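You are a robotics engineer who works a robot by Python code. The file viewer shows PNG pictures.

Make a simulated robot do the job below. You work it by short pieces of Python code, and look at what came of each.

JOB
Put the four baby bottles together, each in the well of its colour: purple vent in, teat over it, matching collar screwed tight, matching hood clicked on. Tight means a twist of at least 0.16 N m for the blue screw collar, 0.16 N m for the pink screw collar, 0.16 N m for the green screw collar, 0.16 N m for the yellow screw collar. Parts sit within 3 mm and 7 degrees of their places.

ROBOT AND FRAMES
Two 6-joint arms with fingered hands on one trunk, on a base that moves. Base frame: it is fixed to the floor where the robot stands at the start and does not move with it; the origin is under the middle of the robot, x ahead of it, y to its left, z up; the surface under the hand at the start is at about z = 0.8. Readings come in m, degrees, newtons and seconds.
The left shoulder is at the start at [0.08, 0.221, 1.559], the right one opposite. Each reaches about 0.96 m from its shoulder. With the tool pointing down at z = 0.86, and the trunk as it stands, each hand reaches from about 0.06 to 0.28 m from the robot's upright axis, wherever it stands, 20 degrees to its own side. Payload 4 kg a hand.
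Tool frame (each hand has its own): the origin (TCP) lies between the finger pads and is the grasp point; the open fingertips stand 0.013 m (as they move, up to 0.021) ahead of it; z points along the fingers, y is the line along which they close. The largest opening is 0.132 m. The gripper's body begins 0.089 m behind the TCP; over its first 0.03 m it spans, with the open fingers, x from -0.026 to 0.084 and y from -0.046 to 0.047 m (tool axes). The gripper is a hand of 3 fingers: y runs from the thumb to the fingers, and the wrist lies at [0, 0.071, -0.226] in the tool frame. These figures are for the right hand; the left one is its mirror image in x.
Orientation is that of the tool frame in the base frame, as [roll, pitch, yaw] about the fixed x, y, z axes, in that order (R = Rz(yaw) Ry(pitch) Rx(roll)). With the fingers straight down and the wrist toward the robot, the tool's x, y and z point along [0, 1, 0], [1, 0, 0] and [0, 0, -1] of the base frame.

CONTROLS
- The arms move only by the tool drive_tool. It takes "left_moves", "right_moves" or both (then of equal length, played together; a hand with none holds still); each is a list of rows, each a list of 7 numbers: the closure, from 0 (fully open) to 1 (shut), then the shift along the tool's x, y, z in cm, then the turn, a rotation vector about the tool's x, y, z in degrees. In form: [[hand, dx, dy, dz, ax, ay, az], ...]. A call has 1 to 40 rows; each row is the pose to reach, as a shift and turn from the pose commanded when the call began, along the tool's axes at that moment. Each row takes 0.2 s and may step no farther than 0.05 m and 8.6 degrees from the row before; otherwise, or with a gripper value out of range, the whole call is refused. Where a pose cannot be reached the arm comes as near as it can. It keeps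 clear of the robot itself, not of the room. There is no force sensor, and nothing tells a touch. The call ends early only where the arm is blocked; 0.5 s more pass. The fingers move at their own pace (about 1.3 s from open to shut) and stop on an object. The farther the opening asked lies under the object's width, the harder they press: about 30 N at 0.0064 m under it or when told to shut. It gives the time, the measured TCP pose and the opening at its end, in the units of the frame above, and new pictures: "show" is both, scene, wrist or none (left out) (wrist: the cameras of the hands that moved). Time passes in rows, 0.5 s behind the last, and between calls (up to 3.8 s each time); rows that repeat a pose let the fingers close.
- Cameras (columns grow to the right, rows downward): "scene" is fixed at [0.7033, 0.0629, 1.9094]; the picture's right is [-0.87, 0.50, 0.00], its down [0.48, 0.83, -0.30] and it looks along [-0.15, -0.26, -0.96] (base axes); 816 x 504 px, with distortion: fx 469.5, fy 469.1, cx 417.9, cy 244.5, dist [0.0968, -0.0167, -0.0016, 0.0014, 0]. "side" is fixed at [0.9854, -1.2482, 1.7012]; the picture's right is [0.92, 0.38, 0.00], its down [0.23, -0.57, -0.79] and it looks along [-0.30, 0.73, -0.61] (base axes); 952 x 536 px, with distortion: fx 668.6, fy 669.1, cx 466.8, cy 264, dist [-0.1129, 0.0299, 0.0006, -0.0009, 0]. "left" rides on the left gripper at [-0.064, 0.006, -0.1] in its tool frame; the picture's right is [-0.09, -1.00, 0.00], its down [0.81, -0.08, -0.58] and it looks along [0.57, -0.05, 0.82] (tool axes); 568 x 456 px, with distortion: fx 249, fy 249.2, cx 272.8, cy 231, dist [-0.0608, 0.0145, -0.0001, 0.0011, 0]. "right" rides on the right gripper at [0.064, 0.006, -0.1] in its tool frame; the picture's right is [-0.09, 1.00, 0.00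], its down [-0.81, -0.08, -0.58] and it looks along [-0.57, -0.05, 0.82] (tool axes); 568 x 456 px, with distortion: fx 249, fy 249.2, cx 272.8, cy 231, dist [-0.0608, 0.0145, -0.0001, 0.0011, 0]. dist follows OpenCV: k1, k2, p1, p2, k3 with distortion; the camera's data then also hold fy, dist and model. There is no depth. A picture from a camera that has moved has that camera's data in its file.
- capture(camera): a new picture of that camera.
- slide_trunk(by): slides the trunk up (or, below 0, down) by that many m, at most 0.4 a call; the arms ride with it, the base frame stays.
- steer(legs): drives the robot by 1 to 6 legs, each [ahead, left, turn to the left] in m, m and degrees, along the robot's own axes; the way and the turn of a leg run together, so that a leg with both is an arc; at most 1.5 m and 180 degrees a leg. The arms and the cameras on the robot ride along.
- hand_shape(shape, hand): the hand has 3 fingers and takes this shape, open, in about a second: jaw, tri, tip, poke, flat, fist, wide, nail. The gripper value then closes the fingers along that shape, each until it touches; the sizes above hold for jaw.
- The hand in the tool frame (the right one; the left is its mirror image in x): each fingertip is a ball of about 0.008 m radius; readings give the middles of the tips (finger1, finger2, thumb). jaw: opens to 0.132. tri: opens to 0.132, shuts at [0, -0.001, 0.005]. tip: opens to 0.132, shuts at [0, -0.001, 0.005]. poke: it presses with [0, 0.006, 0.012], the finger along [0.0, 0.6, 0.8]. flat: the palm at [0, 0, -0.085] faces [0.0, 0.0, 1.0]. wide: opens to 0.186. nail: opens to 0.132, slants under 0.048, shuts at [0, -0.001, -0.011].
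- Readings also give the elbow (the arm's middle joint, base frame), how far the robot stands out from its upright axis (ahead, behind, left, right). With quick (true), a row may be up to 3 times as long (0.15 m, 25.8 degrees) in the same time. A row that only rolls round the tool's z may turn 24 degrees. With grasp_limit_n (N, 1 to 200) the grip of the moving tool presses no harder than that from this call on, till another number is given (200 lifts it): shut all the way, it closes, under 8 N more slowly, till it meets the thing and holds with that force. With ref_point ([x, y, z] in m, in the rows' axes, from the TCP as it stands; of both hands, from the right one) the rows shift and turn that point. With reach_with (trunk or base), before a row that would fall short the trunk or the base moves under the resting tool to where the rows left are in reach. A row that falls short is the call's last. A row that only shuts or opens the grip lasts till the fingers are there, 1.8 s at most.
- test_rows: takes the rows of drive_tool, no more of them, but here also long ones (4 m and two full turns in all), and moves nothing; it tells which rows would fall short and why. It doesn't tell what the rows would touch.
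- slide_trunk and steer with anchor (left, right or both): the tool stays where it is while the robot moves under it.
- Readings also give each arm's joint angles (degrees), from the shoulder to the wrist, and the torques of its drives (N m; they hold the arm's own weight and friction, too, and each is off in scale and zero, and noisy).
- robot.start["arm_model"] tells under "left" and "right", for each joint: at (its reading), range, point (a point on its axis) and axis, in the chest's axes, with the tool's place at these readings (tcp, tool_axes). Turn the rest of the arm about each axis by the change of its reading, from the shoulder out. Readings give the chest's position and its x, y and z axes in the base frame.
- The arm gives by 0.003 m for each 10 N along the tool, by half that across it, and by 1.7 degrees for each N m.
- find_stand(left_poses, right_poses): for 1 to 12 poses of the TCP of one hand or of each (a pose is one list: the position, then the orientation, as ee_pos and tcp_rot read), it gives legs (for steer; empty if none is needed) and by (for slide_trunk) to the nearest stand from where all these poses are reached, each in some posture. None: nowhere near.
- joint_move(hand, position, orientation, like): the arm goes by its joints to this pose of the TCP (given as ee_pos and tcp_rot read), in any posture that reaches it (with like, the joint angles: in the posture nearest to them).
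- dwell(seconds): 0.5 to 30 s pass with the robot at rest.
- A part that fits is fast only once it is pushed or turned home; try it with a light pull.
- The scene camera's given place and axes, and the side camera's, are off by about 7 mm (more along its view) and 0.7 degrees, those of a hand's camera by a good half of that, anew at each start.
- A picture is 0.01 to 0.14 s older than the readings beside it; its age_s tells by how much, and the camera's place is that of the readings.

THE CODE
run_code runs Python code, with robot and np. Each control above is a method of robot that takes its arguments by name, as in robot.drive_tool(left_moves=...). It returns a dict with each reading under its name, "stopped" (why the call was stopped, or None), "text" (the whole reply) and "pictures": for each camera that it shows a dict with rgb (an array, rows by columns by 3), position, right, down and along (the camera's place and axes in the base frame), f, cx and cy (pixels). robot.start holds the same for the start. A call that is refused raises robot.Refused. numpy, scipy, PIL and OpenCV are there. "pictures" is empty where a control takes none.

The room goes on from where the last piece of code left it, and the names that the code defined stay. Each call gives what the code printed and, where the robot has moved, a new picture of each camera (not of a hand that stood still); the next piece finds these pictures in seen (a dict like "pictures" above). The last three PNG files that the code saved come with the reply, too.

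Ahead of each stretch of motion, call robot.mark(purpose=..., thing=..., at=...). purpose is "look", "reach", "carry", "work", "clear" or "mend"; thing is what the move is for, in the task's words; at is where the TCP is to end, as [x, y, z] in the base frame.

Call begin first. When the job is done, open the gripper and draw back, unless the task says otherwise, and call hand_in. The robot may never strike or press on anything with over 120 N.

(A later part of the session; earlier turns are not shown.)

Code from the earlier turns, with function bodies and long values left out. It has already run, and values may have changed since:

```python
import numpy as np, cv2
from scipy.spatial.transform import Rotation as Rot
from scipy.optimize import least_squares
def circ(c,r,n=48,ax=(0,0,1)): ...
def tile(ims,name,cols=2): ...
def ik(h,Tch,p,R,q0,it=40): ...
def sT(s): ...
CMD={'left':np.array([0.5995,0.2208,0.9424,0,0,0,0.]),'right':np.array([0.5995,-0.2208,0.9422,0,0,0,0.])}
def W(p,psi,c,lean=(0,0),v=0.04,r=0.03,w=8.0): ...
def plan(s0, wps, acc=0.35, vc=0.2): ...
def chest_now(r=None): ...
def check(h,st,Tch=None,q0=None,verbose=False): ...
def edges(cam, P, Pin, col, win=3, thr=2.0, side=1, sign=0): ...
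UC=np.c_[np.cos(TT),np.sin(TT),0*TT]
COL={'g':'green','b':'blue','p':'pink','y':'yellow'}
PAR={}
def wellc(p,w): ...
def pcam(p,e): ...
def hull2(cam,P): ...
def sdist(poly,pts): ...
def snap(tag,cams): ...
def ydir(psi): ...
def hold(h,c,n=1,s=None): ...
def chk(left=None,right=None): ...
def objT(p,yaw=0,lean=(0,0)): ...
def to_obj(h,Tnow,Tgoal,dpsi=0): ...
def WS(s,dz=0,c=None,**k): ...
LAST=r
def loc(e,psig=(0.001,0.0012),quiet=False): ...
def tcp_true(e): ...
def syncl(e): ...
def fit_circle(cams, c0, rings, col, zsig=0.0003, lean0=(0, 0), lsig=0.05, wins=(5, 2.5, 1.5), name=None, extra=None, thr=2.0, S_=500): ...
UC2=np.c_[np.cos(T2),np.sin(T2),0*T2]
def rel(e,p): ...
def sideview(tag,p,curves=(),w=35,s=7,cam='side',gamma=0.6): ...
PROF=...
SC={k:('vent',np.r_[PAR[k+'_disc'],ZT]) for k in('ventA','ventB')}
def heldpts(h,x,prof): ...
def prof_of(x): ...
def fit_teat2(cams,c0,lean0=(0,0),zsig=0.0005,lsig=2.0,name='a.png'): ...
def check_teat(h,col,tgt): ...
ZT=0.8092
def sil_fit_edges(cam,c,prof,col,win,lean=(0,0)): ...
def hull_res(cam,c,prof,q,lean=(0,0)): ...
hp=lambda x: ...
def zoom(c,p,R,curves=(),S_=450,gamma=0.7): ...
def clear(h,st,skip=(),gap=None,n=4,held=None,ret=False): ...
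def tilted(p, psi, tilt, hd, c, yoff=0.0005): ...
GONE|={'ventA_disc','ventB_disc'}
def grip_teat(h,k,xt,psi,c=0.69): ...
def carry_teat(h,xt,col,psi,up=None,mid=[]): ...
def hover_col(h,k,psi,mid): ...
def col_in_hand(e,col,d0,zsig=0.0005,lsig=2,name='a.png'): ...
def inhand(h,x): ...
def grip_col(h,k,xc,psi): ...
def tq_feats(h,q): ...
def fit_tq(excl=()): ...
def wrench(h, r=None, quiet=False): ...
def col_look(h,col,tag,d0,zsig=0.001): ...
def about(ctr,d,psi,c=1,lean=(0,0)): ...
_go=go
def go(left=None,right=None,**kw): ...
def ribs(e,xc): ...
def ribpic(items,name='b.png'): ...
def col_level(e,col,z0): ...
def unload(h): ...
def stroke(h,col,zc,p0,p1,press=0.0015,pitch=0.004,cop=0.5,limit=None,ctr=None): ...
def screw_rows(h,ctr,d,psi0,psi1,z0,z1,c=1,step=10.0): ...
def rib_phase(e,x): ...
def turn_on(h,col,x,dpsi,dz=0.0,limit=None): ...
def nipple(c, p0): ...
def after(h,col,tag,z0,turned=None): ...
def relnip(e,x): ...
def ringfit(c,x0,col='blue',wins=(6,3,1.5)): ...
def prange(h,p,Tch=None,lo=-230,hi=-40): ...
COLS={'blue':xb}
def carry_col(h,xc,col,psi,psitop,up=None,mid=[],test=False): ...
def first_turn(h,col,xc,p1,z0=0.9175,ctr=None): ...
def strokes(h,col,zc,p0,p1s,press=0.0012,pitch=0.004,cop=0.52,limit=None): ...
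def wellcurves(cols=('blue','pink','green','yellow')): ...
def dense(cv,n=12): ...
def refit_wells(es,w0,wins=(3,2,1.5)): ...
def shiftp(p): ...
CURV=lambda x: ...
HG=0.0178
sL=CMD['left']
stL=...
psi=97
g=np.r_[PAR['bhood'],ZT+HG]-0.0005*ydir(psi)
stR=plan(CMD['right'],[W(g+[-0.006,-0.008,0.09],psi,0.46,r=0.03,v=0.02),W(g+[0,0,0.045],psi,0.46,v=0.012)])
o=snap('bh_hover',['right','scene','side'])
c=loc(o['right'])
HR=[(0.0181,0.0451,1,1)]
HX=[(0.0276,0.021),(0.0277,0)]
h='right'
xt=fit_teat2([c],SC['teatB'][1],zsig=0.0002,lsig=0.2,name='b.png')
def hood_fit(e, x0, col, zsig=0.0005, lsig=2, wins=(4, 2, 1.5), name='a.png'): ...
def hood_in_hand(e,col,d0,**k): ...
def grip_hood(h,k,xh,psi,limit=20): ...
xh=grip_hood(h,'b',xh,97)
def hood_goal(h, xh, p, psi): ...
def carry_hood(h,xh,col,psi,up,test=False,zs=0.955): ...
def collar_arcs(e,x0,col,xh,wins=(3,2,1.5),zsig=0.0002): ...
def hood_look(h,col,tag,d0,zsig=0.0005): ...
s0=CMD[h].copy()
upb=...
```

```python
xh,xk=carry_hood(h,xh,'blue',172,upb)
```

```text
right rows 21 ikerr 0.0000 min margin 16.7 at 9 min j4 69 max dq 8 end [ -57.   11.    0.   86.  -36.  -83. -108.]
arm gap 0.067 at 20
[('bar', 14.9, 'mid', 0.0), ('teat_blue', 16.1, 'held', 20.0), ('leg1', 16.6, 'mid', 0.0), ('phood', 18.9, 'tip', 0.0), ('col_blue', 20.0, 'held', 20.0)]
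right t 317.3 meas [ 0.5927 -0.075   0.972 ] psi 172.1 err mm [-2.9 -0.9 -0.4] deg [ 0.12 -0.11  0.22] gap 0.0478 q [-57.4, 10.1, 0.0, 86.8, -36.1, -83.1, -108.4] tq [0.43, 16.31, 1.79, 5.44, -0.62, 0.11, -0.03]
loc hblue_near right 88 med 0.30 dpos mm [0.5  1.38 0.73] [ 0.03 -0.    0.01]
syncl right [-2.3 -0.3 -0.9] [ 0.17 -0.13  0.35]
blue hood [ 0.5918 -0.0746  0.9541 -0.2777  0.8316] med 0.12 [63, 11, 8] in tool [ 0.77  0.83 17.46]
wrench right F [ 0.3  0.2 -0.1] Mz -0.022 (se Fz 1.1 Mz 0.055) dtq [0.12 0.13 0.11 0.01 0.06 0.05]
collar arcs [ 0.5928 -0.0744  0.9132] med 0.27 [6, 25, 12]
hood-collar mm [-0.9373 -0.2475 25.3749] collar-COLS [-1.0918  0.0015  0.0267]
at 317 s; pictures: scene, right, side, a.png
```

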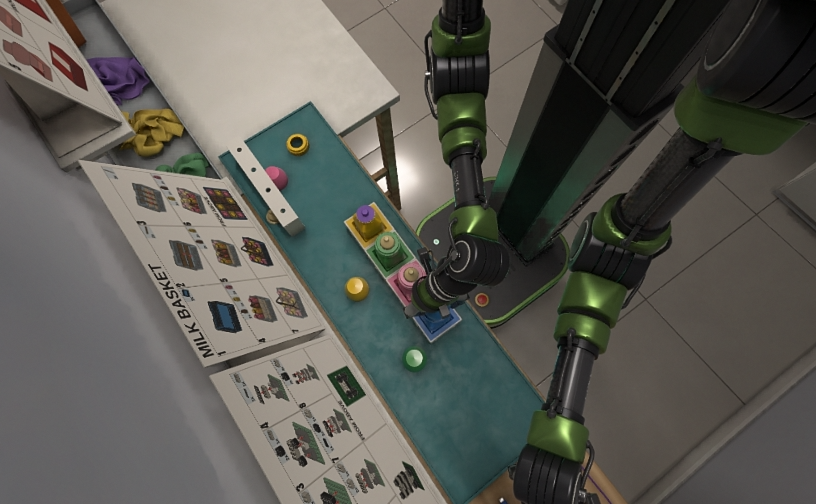

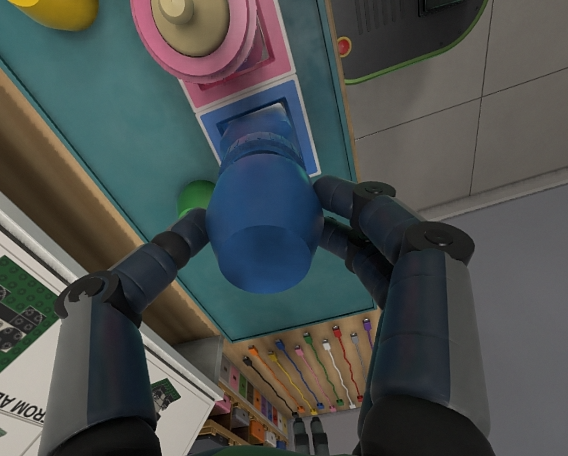

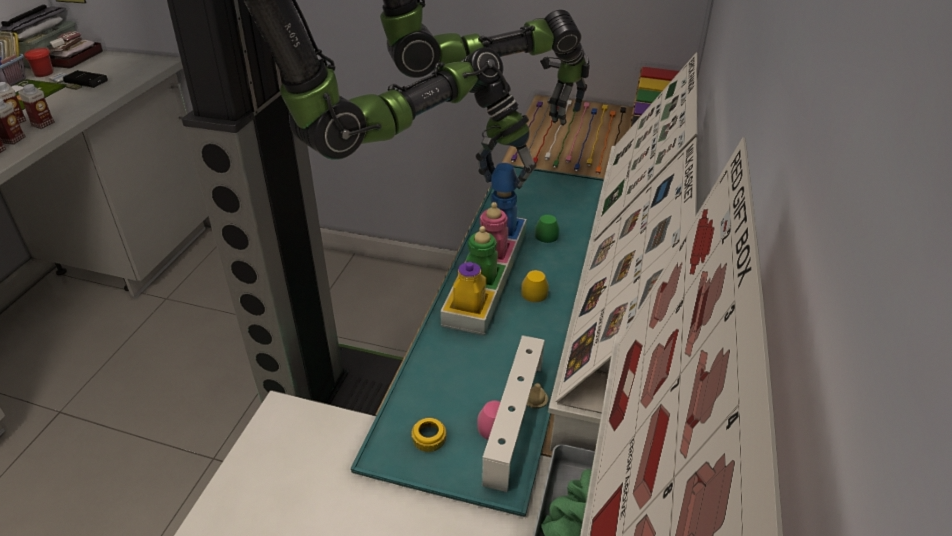

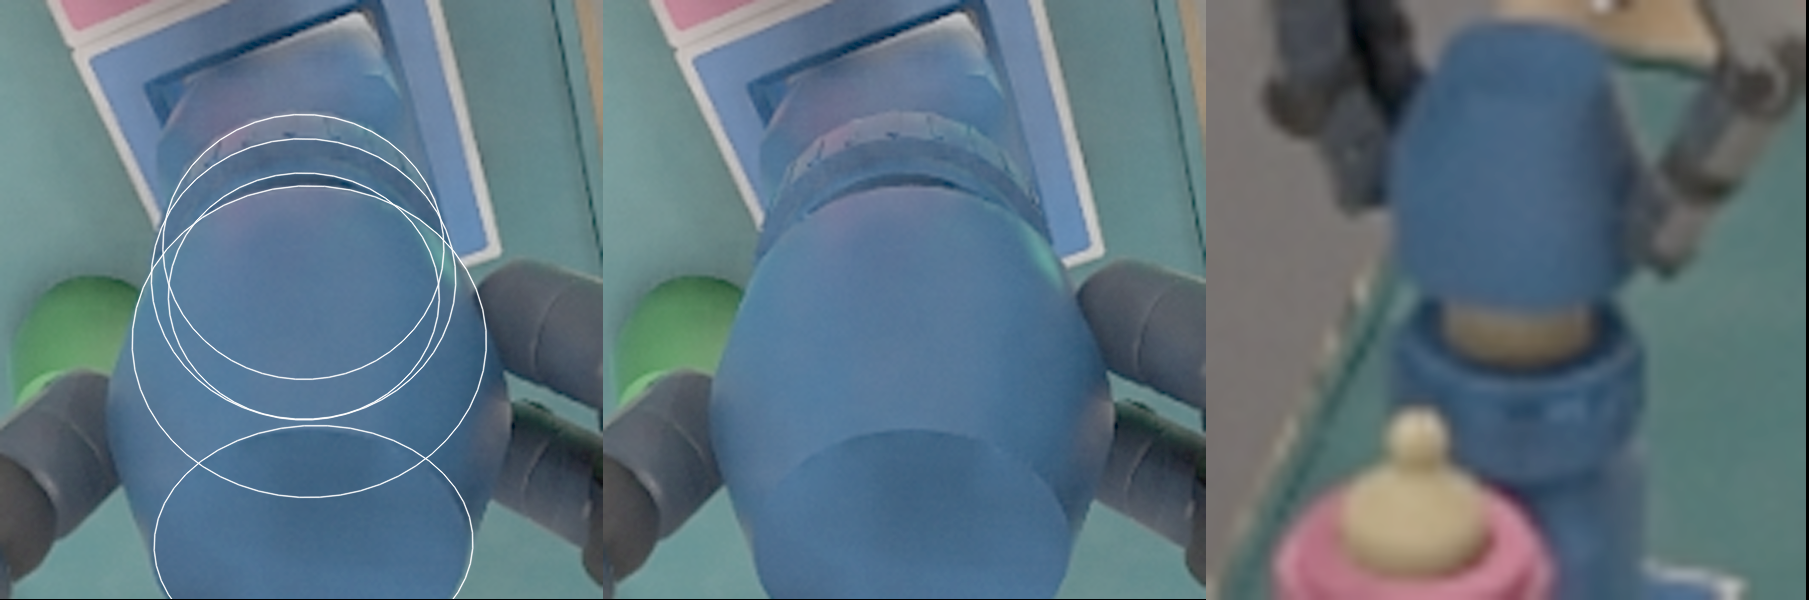

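```python
def lower_hood(h,col,xh,xk,gap=0.002,tag=None):
    d0=inhand(h,xh); psi=CMD[h][3]; zs=xk[2]+0.0155
    st=plan(CMD[h],[WS(hood_goal(h,xh,np.r_[xk[:2],min(zs+0.014,xh[2]-0.001)],psi),v=0.007,r=0.002),WS(hood_goal(h,xh,np.r_[xk[:2],zs+gap],psi),v=0.004)]); check(h,st)
    r=go(**{h:st}); COLS[col]=xk.copy(); return hood_look(h,col,tag or 'h%s_on'%col,d0)
xh,xk=lower_hood(h,'blue',xh,xk)
```

```text
right rows 5 ikerr 0.0000 min margin 33.4 at 0 min j4 82 max dq 1 end [ -57.   10.    0.   82.  -37.  -79. -106.]
right t 318.6 meas [ 0.5942 -0.073   0.9493] psi 172.1 err mm [0.3 1.2 1.2] deg [-0.07  0.   -0.34] gap 0.0478 q [-57.7, 10.0, 0.0, 83.0, -37.4, -79.6, -105.4] tq [0.41, 17.43, 1.65, 5.44, -0.72, 0.12, -0.01]
loc hblue_on right 81 med 0.33 dpos mm [ 0.22 -0.36  0.22] [-0.   -0.    0.01]
syncl right [0.5 0.1 1.6] [-0.03  0.06 -0.33]
blue hood [ 0.5934 -0.0743  0.9322 -0.0994 -0.3282] med 0.13 [62, 8, 10] in tool [ 0.8   0.79 17.52]
wrench right F [0.2 0.3 1.5] Mz -0.027 (se Fz 1.1 Mz 0.056) dtq [ 0.1   1.33  0.5  -0.1   0.09  0.05]
collar arcs [ 0.593  -0.0746  0.9132] med 0.16 [7, 16, 0]
hood-collar mm [0.4104 0.3003 3.51  ] collar-COLS [ 0.2006 -0.2397  0.0093]
at 319 s; pictures: scene, right, side, a.png
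```

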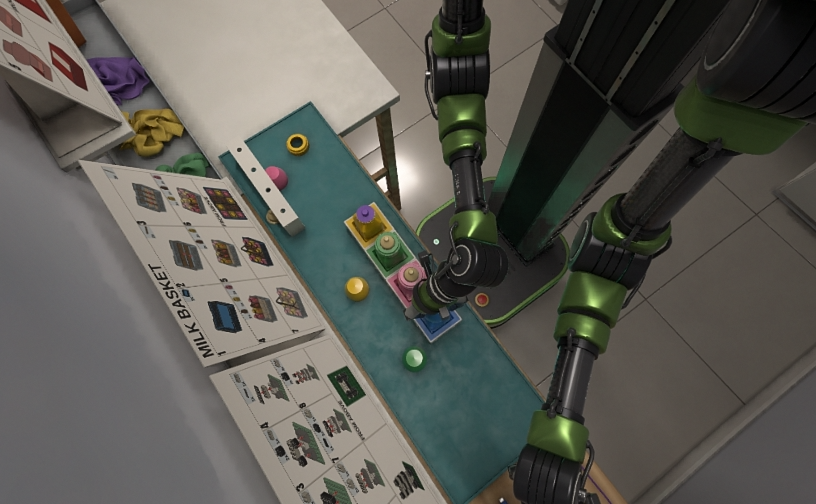

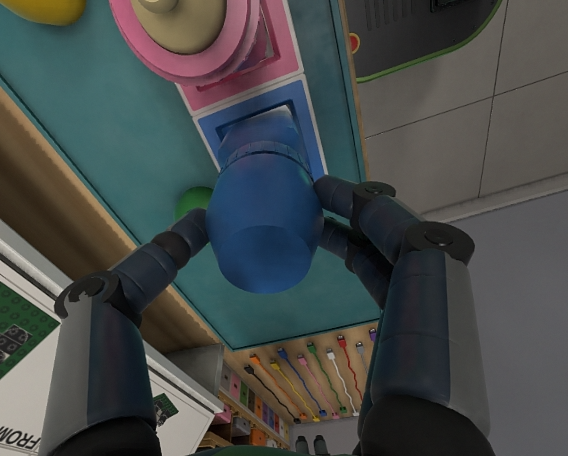

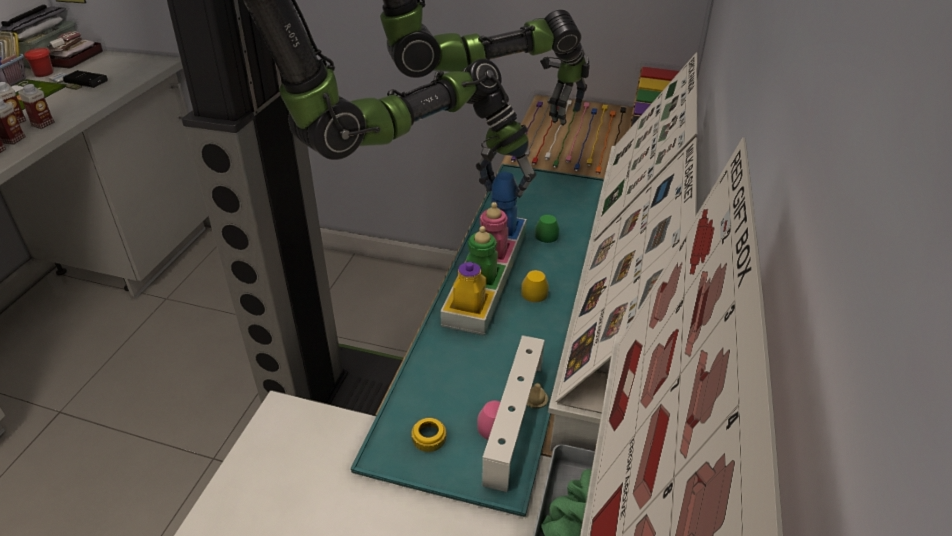

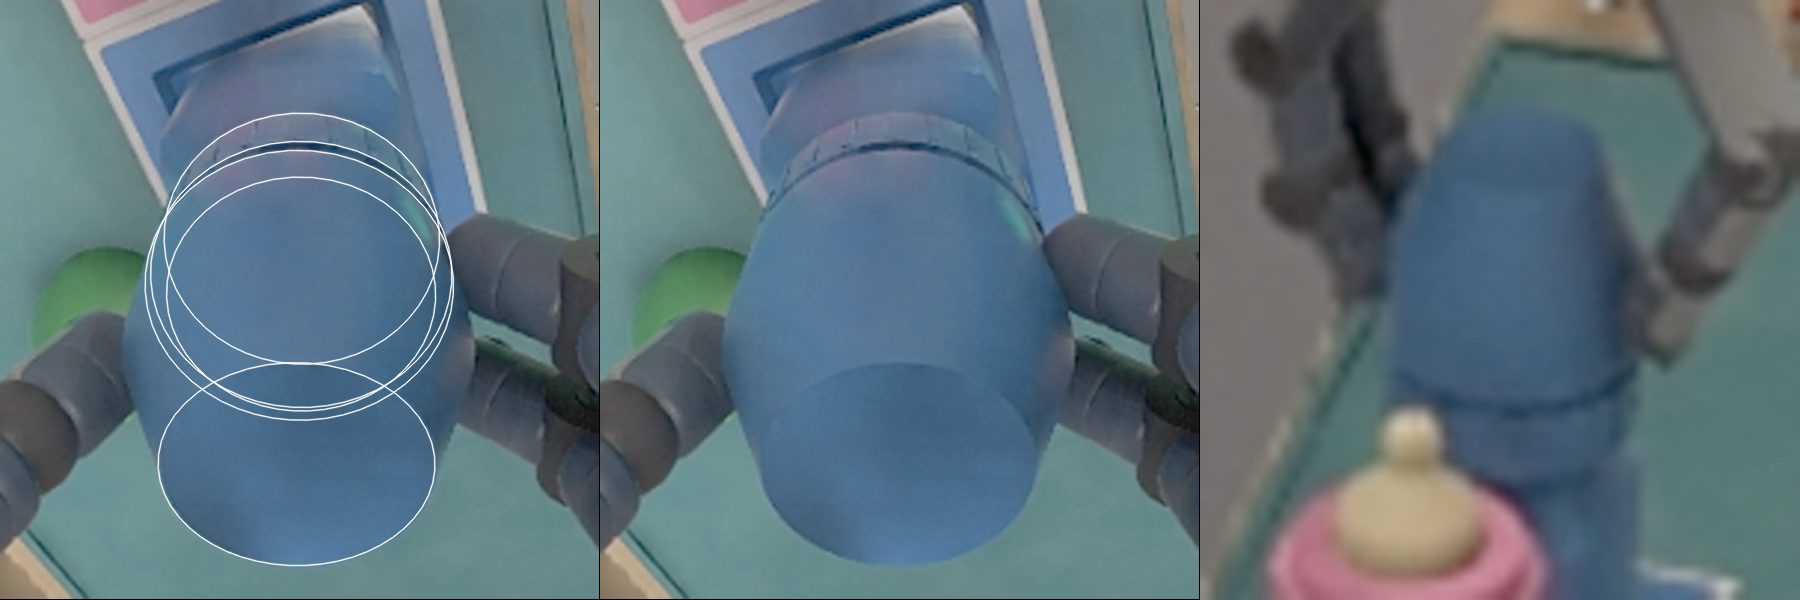

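```python
def press_hood(h,col,xh,xk,over=0.005,tag=None):
    d0=inhand(h,xh); psi=CMD[h][3]; zs=xk[2]+0.0155
    sg=hood_goal(h,xh,np.r_[xk[:2],zs-over],psi); n=int(np.ceil((CMD[h][2]-sg[2])/0.0025))
    st=np.array([CMD[h]+(sg-CMD[h])*k/n for k in range(1,n+1)]); st[:,[0,1,3,4,5]]=sg[[0,1,3,4,5]]
    robot.mark(purpose='work',thing=col+' hood',at=sg[:3].tolist())
    r=go(**{h:st}); print(r[h+'_fingertips']); keep=CMD[h].copy(); out=hood_look(h,col,tag or 'h%s_press'%col,d0,zsig=0.002); CMD[h]=keep; return out
xh2,xk2=press_hood(h,'blue',xh,xk)
```

```text
right t 319.8 meas [ 0.5939 -0.075   0.9467] psi 172.2 err mm [-0.2 -0.6  5.5] deg [0.07 0.29 0.01] gap 0.0478 q [-57.3, 10.1, 0.0, 82.3, -36.8, -78.8, -105.2] tq [0.59, 11.31, 1.75, 1.83, 0.05, 0.1, 0.04]
[[0.0122, 0.0325, 0.0046], [-0.0117, 0.0316, 0.0055], [0.0003, -0.0324, 0.0033]]
loc hblue_press right 82 med 0.33 dpos mm [-0.02  0.97  0.05] [ 0.01 -0.02  0.01]
syncl right [0.2 0.4 4.6] [0.12 0.25 0.01]
blue hood [ 0.5929 -0.0746  0.9292 -0.526   0.4731] med 0.11 [65, 5, 10] in tool [ 1.26  0.94 16.52]
wrench right F [  1.    1.1 -10.6] Mz -0.016 (se Fz 1.1 Mz 0.056) dtq [ 0.28 -4.82 -3.03  0.68  0.07  0.11]
collar arcs [ 0.5933 -0.0748  0.9132] med 0.09 [6, 0, 0]
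hood-collar mm [-0.4133  0.2338  0.5634] collar-COLS [ 0.5673 -0.4716 -0.001 ]
at 320 s; pictures: scene, right, side, a.png
```

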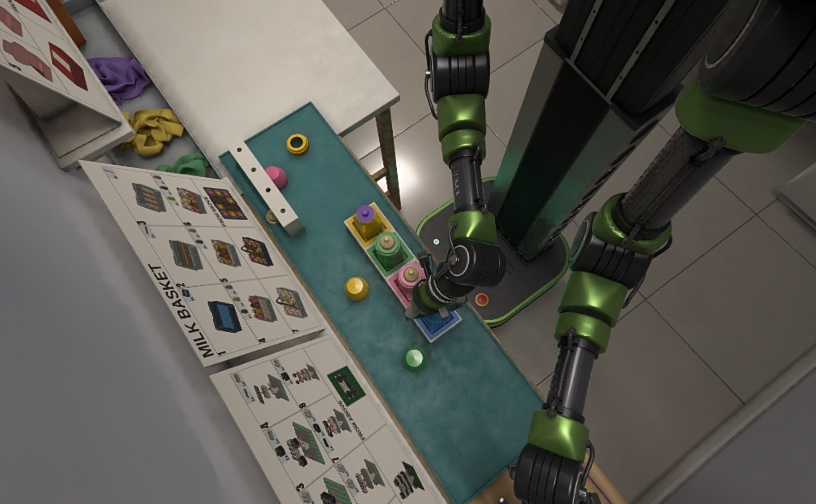

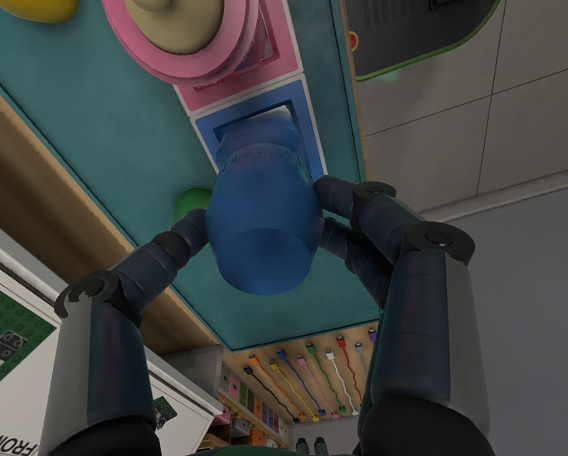

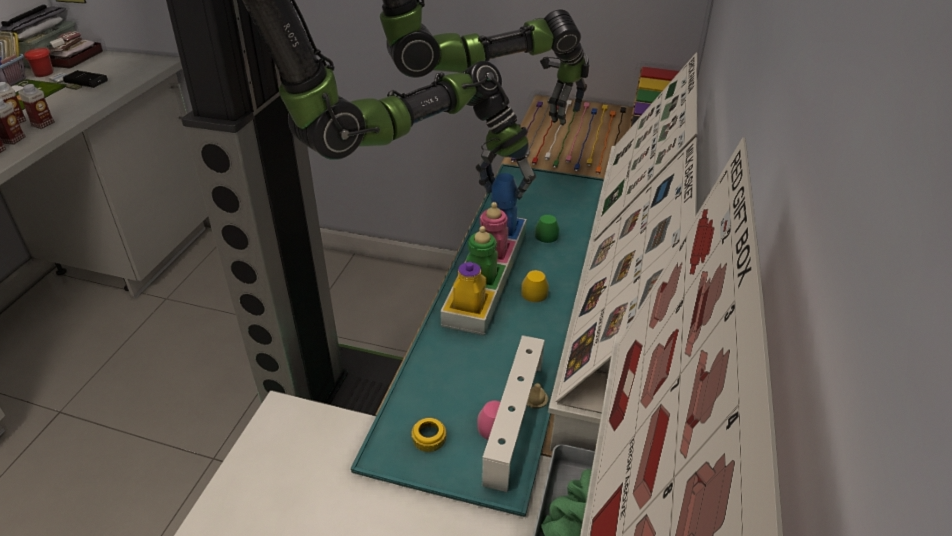

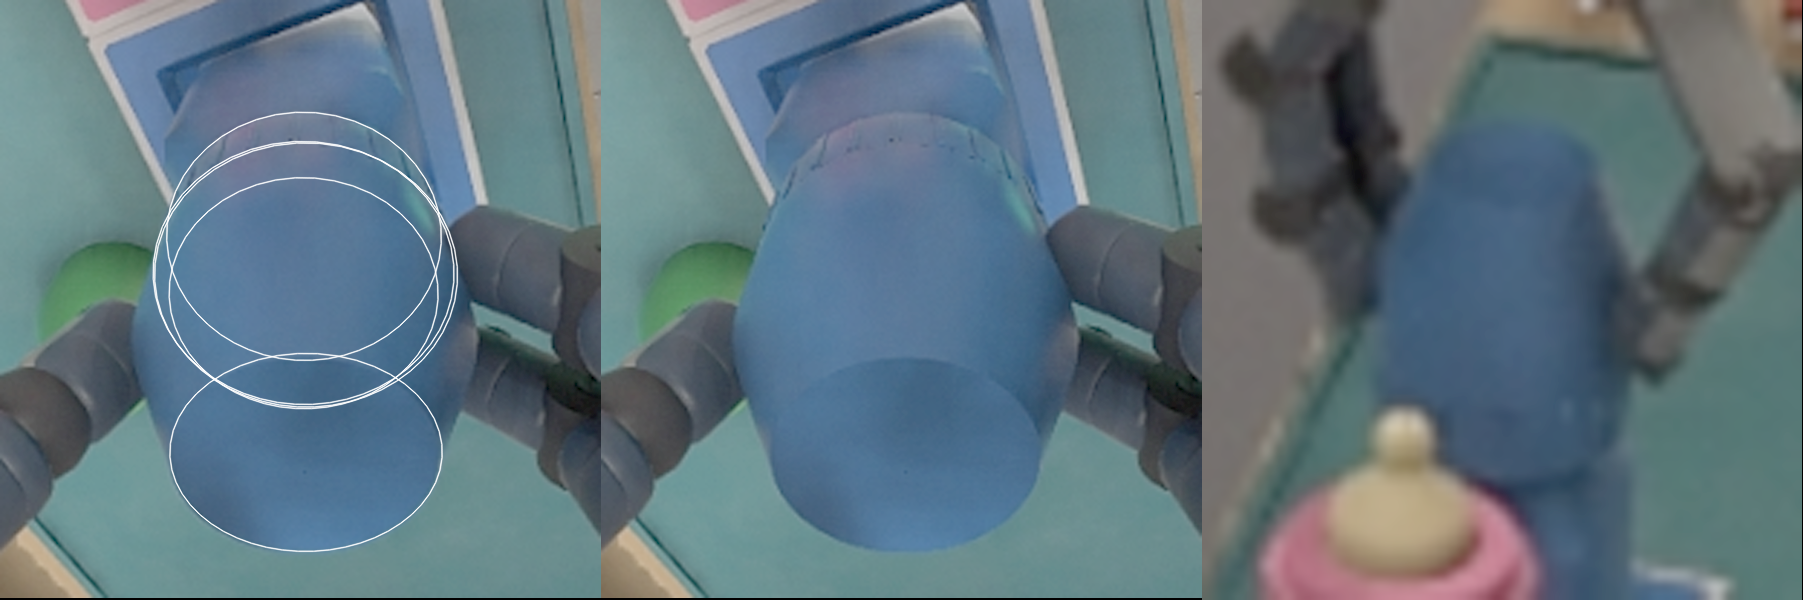

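```python
def pull_hood(h,col,xh_free_d,over=0.005,up=0.004,tag=None):
    s=CMD[h].copy(); sg=s.copy(); sg[2]+=over+up
    st=np.array([s+(sg-s)*k for k in(0.45,0.75,1.0)])
    robot.mark(purpose='work',thing=col+' hood',at=sg[:3].tolist())
    r=go(**{h:st}); return hood_look(h,col,tag or 'h%s_pull'%col,xh_free_d,zsig=0.002)
xh3,xk3=pull_hood(h,'blue',np.array([0.001,0.0009,0.017]))
```

```text
right t 320.7 meas [ 0.5946 -0.0747  0.9488] psi 172.1 err mm [ 0.5 -0.3 -1.4] deg [-0.03 -0.09  0.16] gap 0.0478 q [-57.3, 9.9, 0.0, 83.1, -36.8, -79.5, -105.7] tq [0.04, 16.46, 1.73, 6.15, -0.71, -0.03, -0.05]
loc hblue_pull right 77 med 0.34 dpos mm [-0.04  0.52  0.21] [ 0.01 -0.01  0.01]
syncl right [ 1.  -0.6 -0.5] [ 0.02 -0.03  0.11]
blue hood [ 0.5941 -0.075   0.9321  0.0953  0.3892] med 0.10 [63, 5, 9] in tool [ 0.62  0.59 17.55]
wrench right F [-0.8 -0.2  2.9] Mz -0.050 (se Fz 1.1 Mz 0.056) dtq [-0.27  0.41  1.17 -0.08 -0.07  0.02]
collar arcs [ 0.5935 -0.074   0.9132] med 0.13 [6, 0, 0]
hood-collar mm [ 0.606  -1.0011  3.4679] collar-COLS [0.769  0.3417 0.0007]
at 321 s; pictures: scene, side, a.png
```

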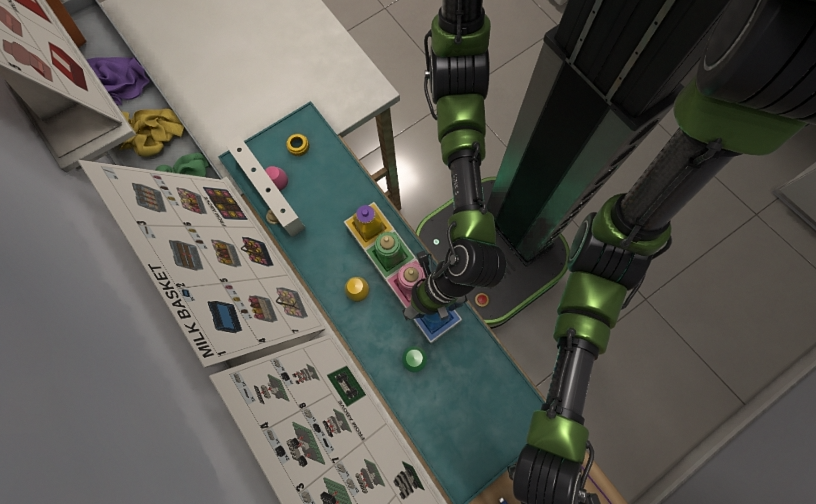

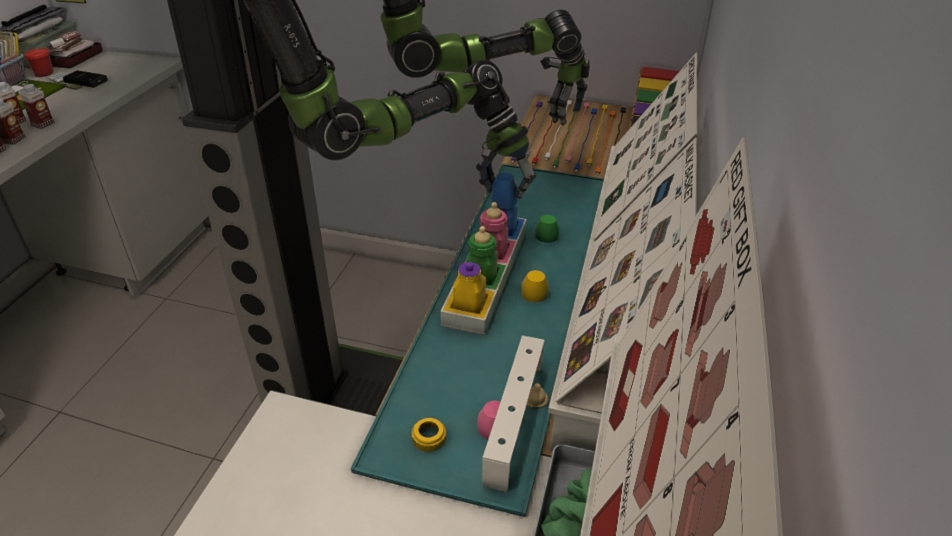

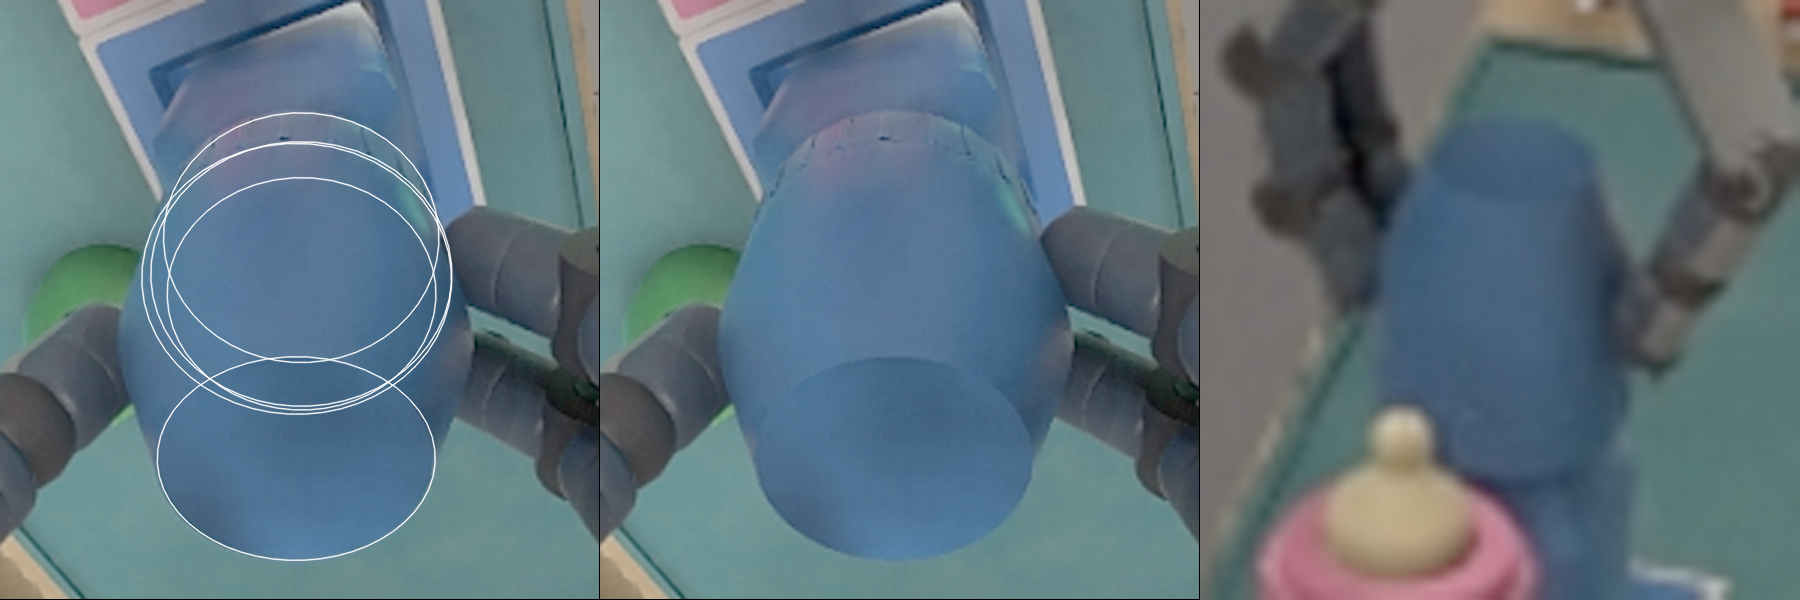

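```python
HOOD={}
def finish_hood(h,col,xh,ctr=None,dz=0.058,test=False):
    ctr=wellc(PAR,col)[:2]*0.6+xh[:2]*0.4 if ctr is None else ctr
    s1=CMD[h].copy(); s1[:3]+=np.r_[ctr,COLS[col][2]+0.0155-0.0007]-xh[:3]
    dn=np.array([CMD[h]*0.4+s1*0.6,s1]); s=hold(h,0.45,1,s1)[0]; top=s.copy(); top[2]+=dz
    st=np.r_[dn,[s],plan(s,[WS(top,v=0.03)])]; SC['hood_'+col]=('hood',np.r_[ctr,COLS[col][2]+0.0155])
    check(h,st); clear(h,st[2:],skip=('tray',))
    if test: return top
    robot.mark(purpose='clear',thing=col+' hood',at=top[:3].tolist())
    r=go(**{h:st}); o=snap('h%s_done'%col,[h,'side']); c=loc(o[h]); syncl(o[h])
    x=hood_fit(o[h],SC['hood_'+col][1],col,zsig=0.002,name=None); HOOD[col]=x; SC['hood_'+col]=('hood',x[:3]); print('hood-well',(x[:2]-wellc(PAR,col)[:2])*1e3)
    tile([hood_fit.im,sideview('h%s_done'%col,x[:3],w=35,s=8)],'b.png',2); return x
top=finish_hood(h,'blue',xh3,test=True)
pp=np.r_[PAR['phood'],ZT+0.0148]
for psi in(96,100,104):
    for tilt in(18,22,26):
        sg=tilted(pp,psi,tilt,psi+90,0.46); sh=sg.copy(); sh[:3]-=sT(sg)[:3,2]*0.05
        print(psi,tilt,clear(h,np.array([sh,sg]),skip=('tray',),ret=True,n=4),np.round(ik(h,chest_now(),sg[:3],sT(sg)[:3,:3],[0,10,0,60,-40,-80,-80],80)[0]))
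```

```text
right rows 7 ikerr 0.0000 min margin 28.5 at 6 min j4 82 max dq 3 end [ -57.   11.    0.   91.  -36.  -87. -111.]
clear right [('hood_blue', 9.4, 'tip', 0.0), ('col_blue', 12.2, 'tip', 0.0), ('teat_blue', 17.7, 'tip', 0.0), ('bluebot', 20.4, 'tip', 0.0)]
96 18 [('bar', 3.5, 'mid', 1.0), ('phood', 8.5, 'tip', 1.0), ('teatB', 32.2, 'tip', 1.0), ('leg2', 43.0, 'mid', 1.0)] [ 13.   1.   0.  71. -45. -55. -75.]
96 22 [('bar', 7.0, 'mid', 1.0), ('phood', 8.5, 'tip', 1.0), ('teatB', 32.7, 'tip', 1.0), ('leg2', 44.8, 'mid', 1.0)] [ 13.  -1.   0.  72. -46. -51. -71.]
96 26 [('phood', 8.5, 'tip', 1.0), ('bar', 10.4, 'mid', 1.0), ('teatB', 33.2, 'tip', 1.0), ('leg2', 46.6, 'mid', 1.0)] [ 14.  -2.   0.  72. -48. -47. -67.]
100 18 [('bar', 7.1, 'mid', 1.0), ('phood', 8.5, 'tip', 1.0), ('teatB', 33.9, 'tip', 1.0), ('leg2', 40.1, 'mid', 1.0)] [ 13.   1.   0.  71. -44. -51. -79.]
100 22 [('phood', 8.5, 'tip', 1.0), ('bar', 10.5, 'mid', 1.0), ('teatB', 34.4, 'tip', 1.0), ('leg2', 41.5, 'mid', 1.0)] [ 14.  -1.   0.  72. -45. -47. -76.]
100 26 [('phood', 8.5, 'tip', 1.0), ('bar', 14.0, 'mid', 1.0), ('teatB', 34.9, 'tip', 1.0), ('leg2', 43.1, 'mid', 1.0)] [ 15.  -3.   0.  73. -47. -43. -72.]
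104 18 [('bar', 7.4, 'mid', 1.0), ('phood', 8.5, 'tip', 1.0), ('teatB', 35.8, 'tip', 1.0), ('leg2', 37.7, 'mid', 1.0)] [ 15.   0.   0.  72. -42. -48. -84.]
104 22 [('phood', 8.5, 'tip', 1.0), ('bar', 11.1, 'mid', 1.0), ('teatB', 36.3, 'tip', 1.0), ('leg2', 38.6, 'mid', 1.0)] [ 15.  -2.   0.  73. -43. -44. -81.]
104 26 [('phood', 8.5, 'tip', 1.0), ('bar', 14.7, 'mid', 1.0), ('teatB', 36.9, 'tip', 1.0), ('leg2', 39.8, 'mid', 1.0)] [ 17.  -3.   0.  73. -44. -39. -77.]
at 321 s; pictures: none, as the robot has not moved
```

```python
finish_hood(h,'blue',xh3)
psi=102; tilt=21; sg=tilted(pp,psi,tilt,psi+90,0.46); ax=sT(sg)[:3,2]
sh=sg.copy(); sh[:3]-=ax*0.048; s2=sg.copy(); s2[:3]-=ax*0.12
st=plan(CMD[h],[W([0.64,-0.14,1.018],162,0.46,r=0.05),W([0.68,-0.40,1.01],122,0.46,lean=sg[4:6]*0.5,r=0.08),WS(s2,r=0.04),WS(sh,v=0.014)])
chk(right=st); cl=clear(h,st,skip=('tray',),ret=True); print(cl); assert cl[0][1]>5
robot.mark(purpose='reach',thing='pink hood',at=sg[:3].tolist())
r=go(right=st)
o=snap('ph_hover',['right','side']); c=loc(o['right']); syncl(o['right'])
xh=hood_fit(o[h],np.r_[PAR['phood'],ZT],'pink',zsig=0.0003,lsig=0.1); print(PAR['phood'])
```

```text
right rows 7 ikerr 0.0000 min margin 28.5 at 6 min j4 82 max dq 3 end [ -57.   11.    0.   91.  -36.  -87. -111.]
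clear right [('hood_blue', 9.4, 'tip', 0.0), ('col_blue', 12.2, 'tip', 0.0), ('teat_blue', 17.7, 'tip', 0.0), ('bluebot', 20.4, 'tip', 0.0)]
right t 323.6 meas [ 0.5945 -0.0738  1.004 ] psi 172.2 err mm [0.1 0.8 0.5] deg [0.05 0.14 0.02] gap 0.0715 q [-57.3, 10.1, 0.0, 92.0, -36.1, -86.8, -111.1] tq [0.55, 16.1, 1.73, 5.7, -0.52, 0.0, -0.09]
loc hblue_done right 134 med 0.18 dpos mm [-0.06  0.33 -0.24] [ 0. -0. -0.]
syncl right [0.2 0.3 0. ] [0.05 0.08 0.03]
blue hood [ 0.5922 -0.0747  0.9298 -0.9154  0.7473] med 0.15 [67, 7, 6] in tool [ 2.71  0.87 73.67]
hood-well [-0.8236 -0.3424]
right rows 21 ikerr 0.0000 min margin 22.9 at 4 min j4 86 max dq 7 end [ 16.  -6.   0.  86. -39. -52. -87.]
arm gap 0.080 at 0
[('bar', 13.4, 'tip', 20.0), ('hood_blue', 21.6, 'tip', 0.5), ('phood', 23.5, 'tip', 20.0), ('teat_green', 31.8, 'tip', 5.5)]
right t 328.2 meas [ 0.7399 -0.5798  0.8731] psi 102.1 err mm [-1.9 -0.7 -0.1] deg [ 0.12  0.16 -0.07] gap 0.0706 q [16.3, -6.7, 0.0, 86.4, -38.4, -51.6, -87.8] tq [0.69, 9.71, 1.69, 5.46, -0.53, 0.22, 0.03]
loc ph_hover right 181 med 0.16 dpos mm [-0.05 -0.21  1.39] [0.01 0.02 0.03]
syncl right [-1.1 -1.  -0.3] [ 0.11  0.2  -0.09]
pink hood [ 0.7599 -0.5747  0.8092 -0.0255  0.1024] med 0.16 [73, 18, 8] in tool [ 4.28  1.07 66.64]
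[ 0.7601 -0.5747]
at 328 s; pictures: scene, right, side, b.png, a.png
```

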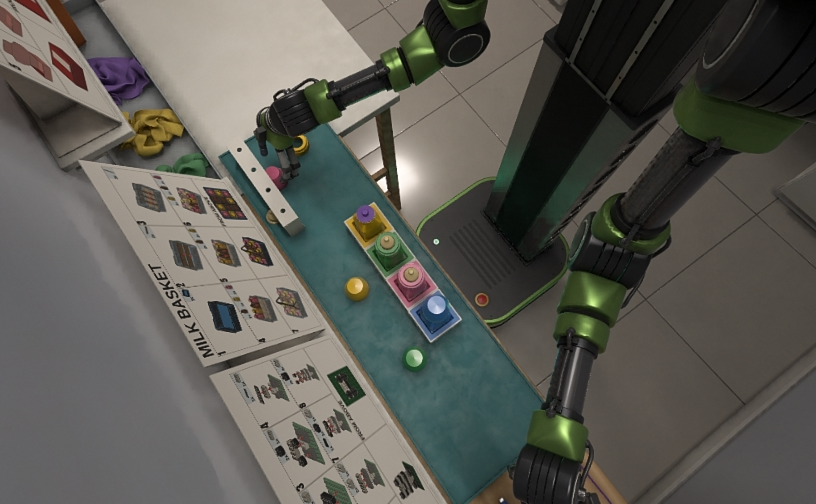

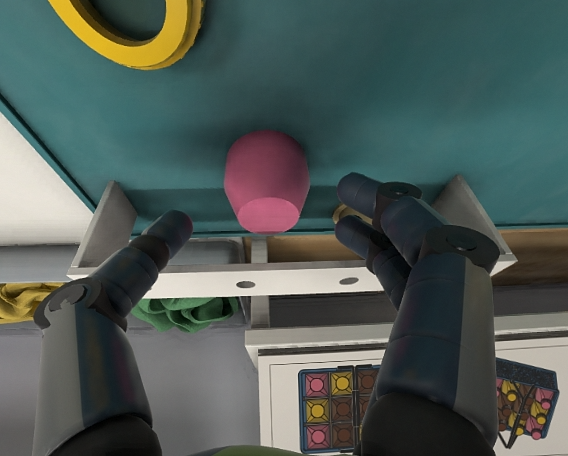

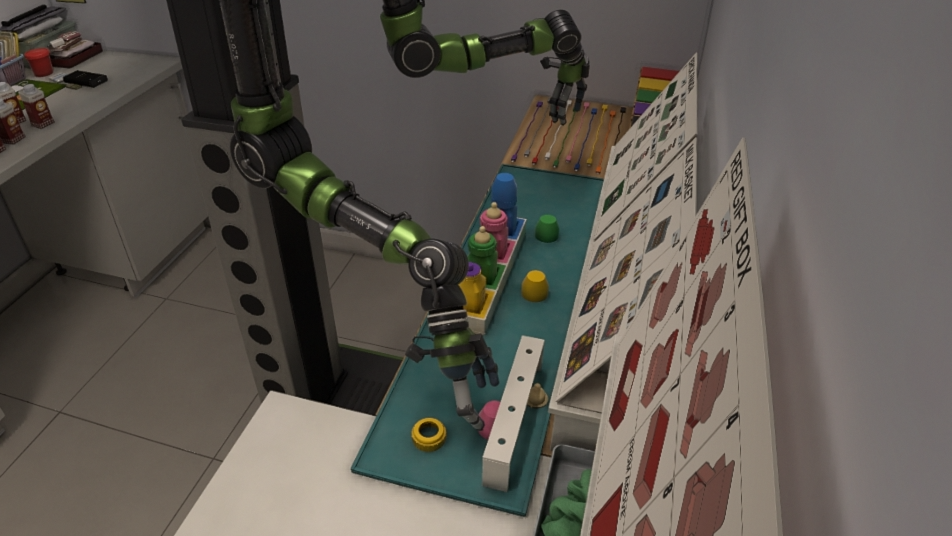

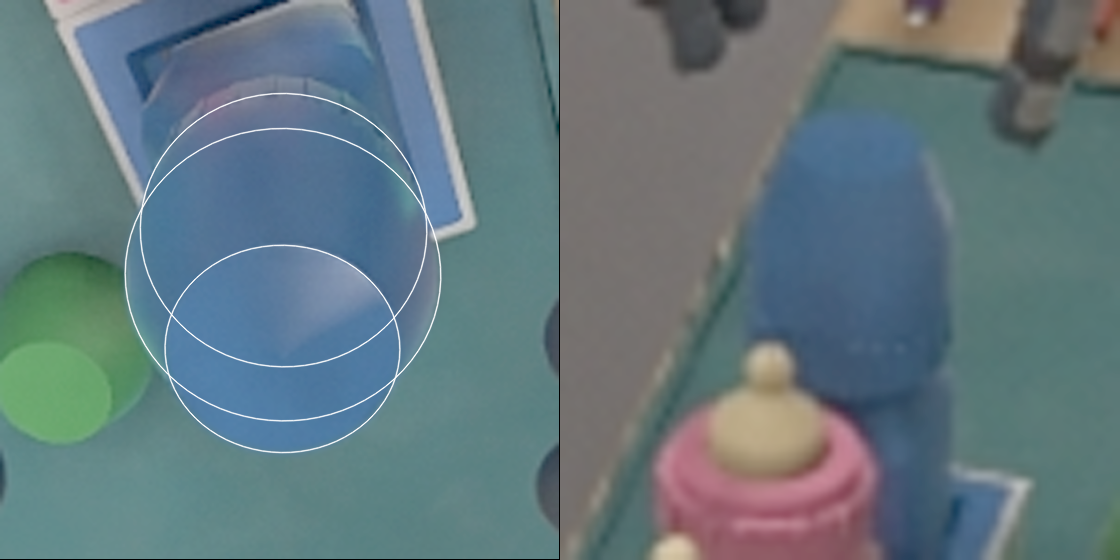

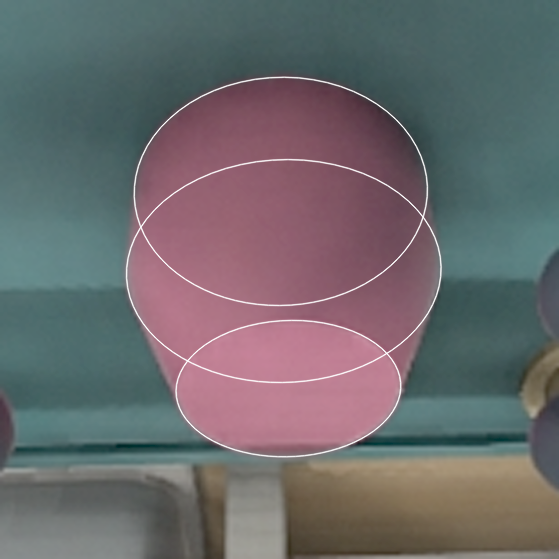

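```python
pp=np.r_[xh[:2],ZT+0.0150]; sg=tilted(pp,psi,tilt,psi+90,0.48); s1=sg.copy(); s1[:3]-=ax*0.022
st=plan(CMD[h],[WS(s1,v=0.014,r=0.003),WS(sg,v=0.008)]); check(h,st); cl=clear(h,st,ret=True); print(cl); assert cl[0][1]>2
r=go(right=np.r_[st,hold(h,1,1,st[-1])],grasp_limit_n=20); print(r[h+'_fingertips'])
o=snap('phood_grip',[h]); GONE.add('phood'); loc(o[h]); syncl(o[h]); SC.pop('phood')
xh=hood_in_hand(o[h],'pink',inhand(h,xh)); wrench(h)
s0=CMD[h].copy()
upp=[W(s0[:3]+[0,0,0.005],s0[3],1,lean=s0[4:6],v=0.006,r=0.003),W(s0[:3]+[-0.03,-0.003,0.022],s0[3],1,lean=s0[4:6],v=0.018,r=0.015),W(s0[:3]+[-0.06,0.01,0.12],s0[3]+3,1,lean=s0[4:6],v=0.035,r=0.04),WS(hood_goal(h,xh,np.r_[0.68,-0.36,1.0],135),r=0.08)]
carry_hood(h,xh,'pink',165,upp,test=True)
```

```text
right rows 5 ikerr 0.0000 min margin 60.9 at 0 min j4 72 max dq 4 end [ 15.  -1.   0.  72. -44. -47. -79.]
[('tray', 2.4, 'tip', 4.0), ('phood', 7.2, 'tip', 4.0), ('bar', 11.5, 'mid', 4.0), ('teatB', 36.1, 'tip', 4.0)]
right t 331.1 meas [ 0.7584 -0.5749  0.8275] psi 101.6 err mm [ 0.   0.6 -1.1] deg [-0.36  0.06  0.01] gap 0.0486 q [14.7, -1.5, 0.0, 73.2, -43.7, -47.0, -78.9] tq [0.36, 11.03, 1.8, 5.35, -0.39, 0.09, -0.05]
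[[0.0126, 0.0324, 0.0056], [-0.0126, 0.0323, 0.0051], [-0.0003, -0.0323, 0.0028]]
loc phood_grip right 122 med 0.17 dpos mm [ 0.34 -0.02 -0.44] [0.01 0.01 0.  ]
syncl right [ 0.6  0.7 -0.2] [-0.23 -0.02  0.05]
pink hood [ 0.7596 -0.5732  0.8097 -0.2149 -0.4544] med 0.12 [64, 16, 7] in tool [ 5.77  1.44 17.79]
wrench right F [-9.9  6.5 25.3] Mz -0.123 (se Fz 1.8 Mz 0.066) dtq [ 0.07 -0.29  8.57  0.25  0.12  0.18]
right rows 22 ikerr 0.0000 min margin 27.8 at 12 min j4 74 max dq 8 end [ -46.  -10.    0.  107.  -32.  -66. -100.]
arm gap 0.172 at 20
[('bar', 9.9, 'mid', 0.0), ('teat_pink', 16.6, 'held', 21.0), ('col_pink', 20.9, 'held', 21.0), ('ventC', 25.6, 'held', 21.0), ('teat_green', 26.3, 'held', 15.0)]
every row is in reach
right fingertips at the last pose, as now bent (base frame): [[0.569, -0.164, 0.964], [0.573, -0.142, 0.972], [0.633, -0.171, 0.97]]
at 331 s; pictures: scene, right, side, a.png
```

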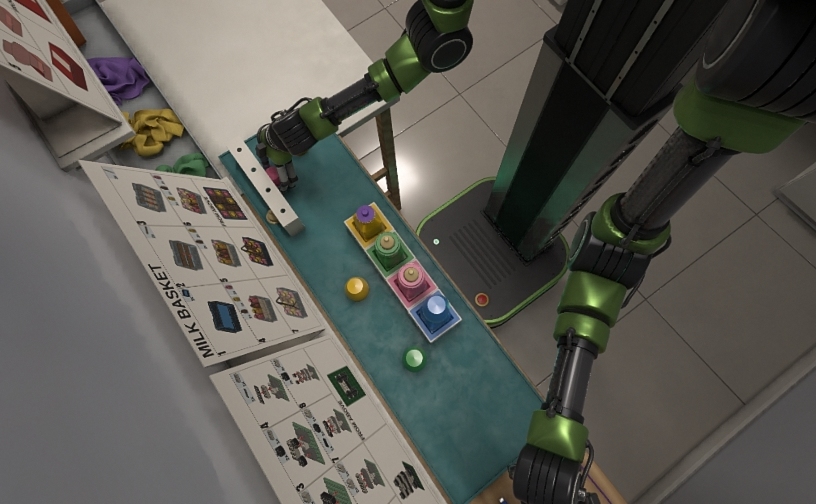

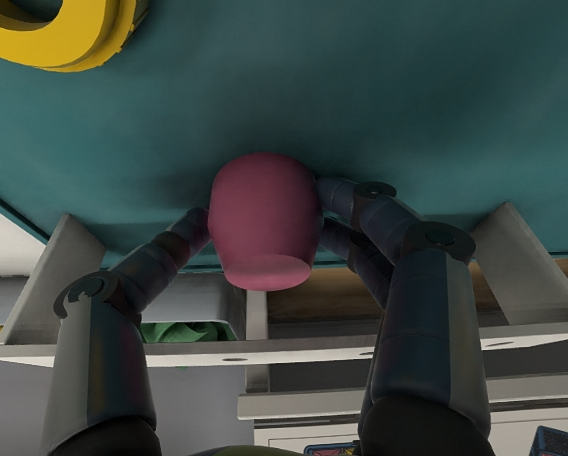

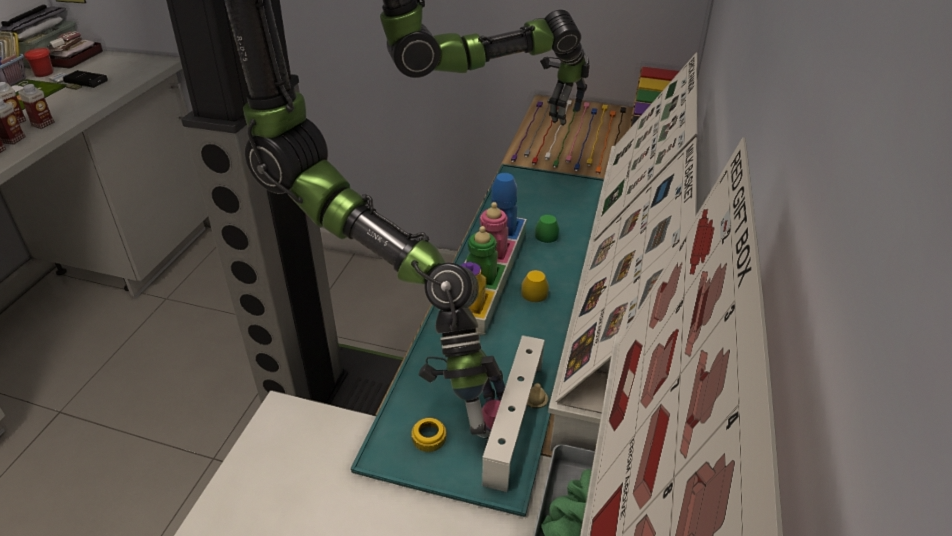

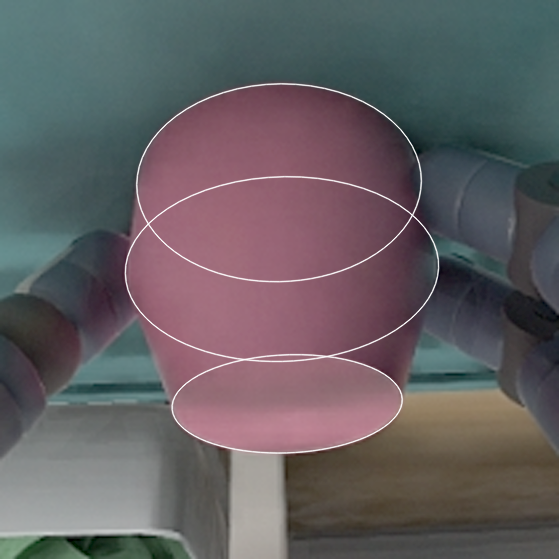

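```python
xh,xk=carry_hood(h,xh,'pink',165,upp)
R_NEAR=LAST
```

```text
right rows 22 ikerr 0.0000 min margin 27.8 at 12 min j4 74 max dq 8 end [ -46.  -10.    0.  107.  -32.  -66. -100.]
arm gap 0.172 at 20
[('bar', 9.9, 'mid', 0.0), ('teat_pink', 16.6, 'held', 21.0), ('col_pink', 20.9, 'held', 21.0), ('ventC', 25.6, 'held', 21.0), ('teat_green', 26.3, 'held', 15.0)]
right t 336.1 meas [ 0.6023 -0.1644  0.9724] psi 164.8 err mm [-1.  -1.  -1.3] deg [-0.17 -0.16 -0.02] gap 0.0483 q [-47.0, -10.7, 0.0, 107.2, -32.6, -66.3, -99.1] tq [0.56, 7.27, 1.64, 5.63, -0.51, 0.31, 0.02]
loc hpink_near right 146 med 0.16 dpos mm [-0.45 -0.93  0.5 ] [-0.01  0.    0.  ]
syncl right [-0.2  0.  -1. ] [-0.16 -0.28  0.01]
pink hood [ 0.6022 -0.162   0.9539  0.0966 -0.2874] med 0.14 [73, 17, 14] in tool [ 5.46  1.16 17.92]
wrench right F [-6.7 -3.3 17. ] Mz -0.138 (se Fz 1.4 Mz 0.067) dtq [ 0.25 -1.23  7.48  0.16  0.23  0.25]
collar arcs [ 0.6018 -0.1615  0.9129] med 0.44 [17, 25, 29]
hood-collar mm [ 0.3605 -0.5463 25.5808] collar-COLS [-0.1751  0.7453  0.0859]
at 336 s; pictures: scene, right, side, a.png
```

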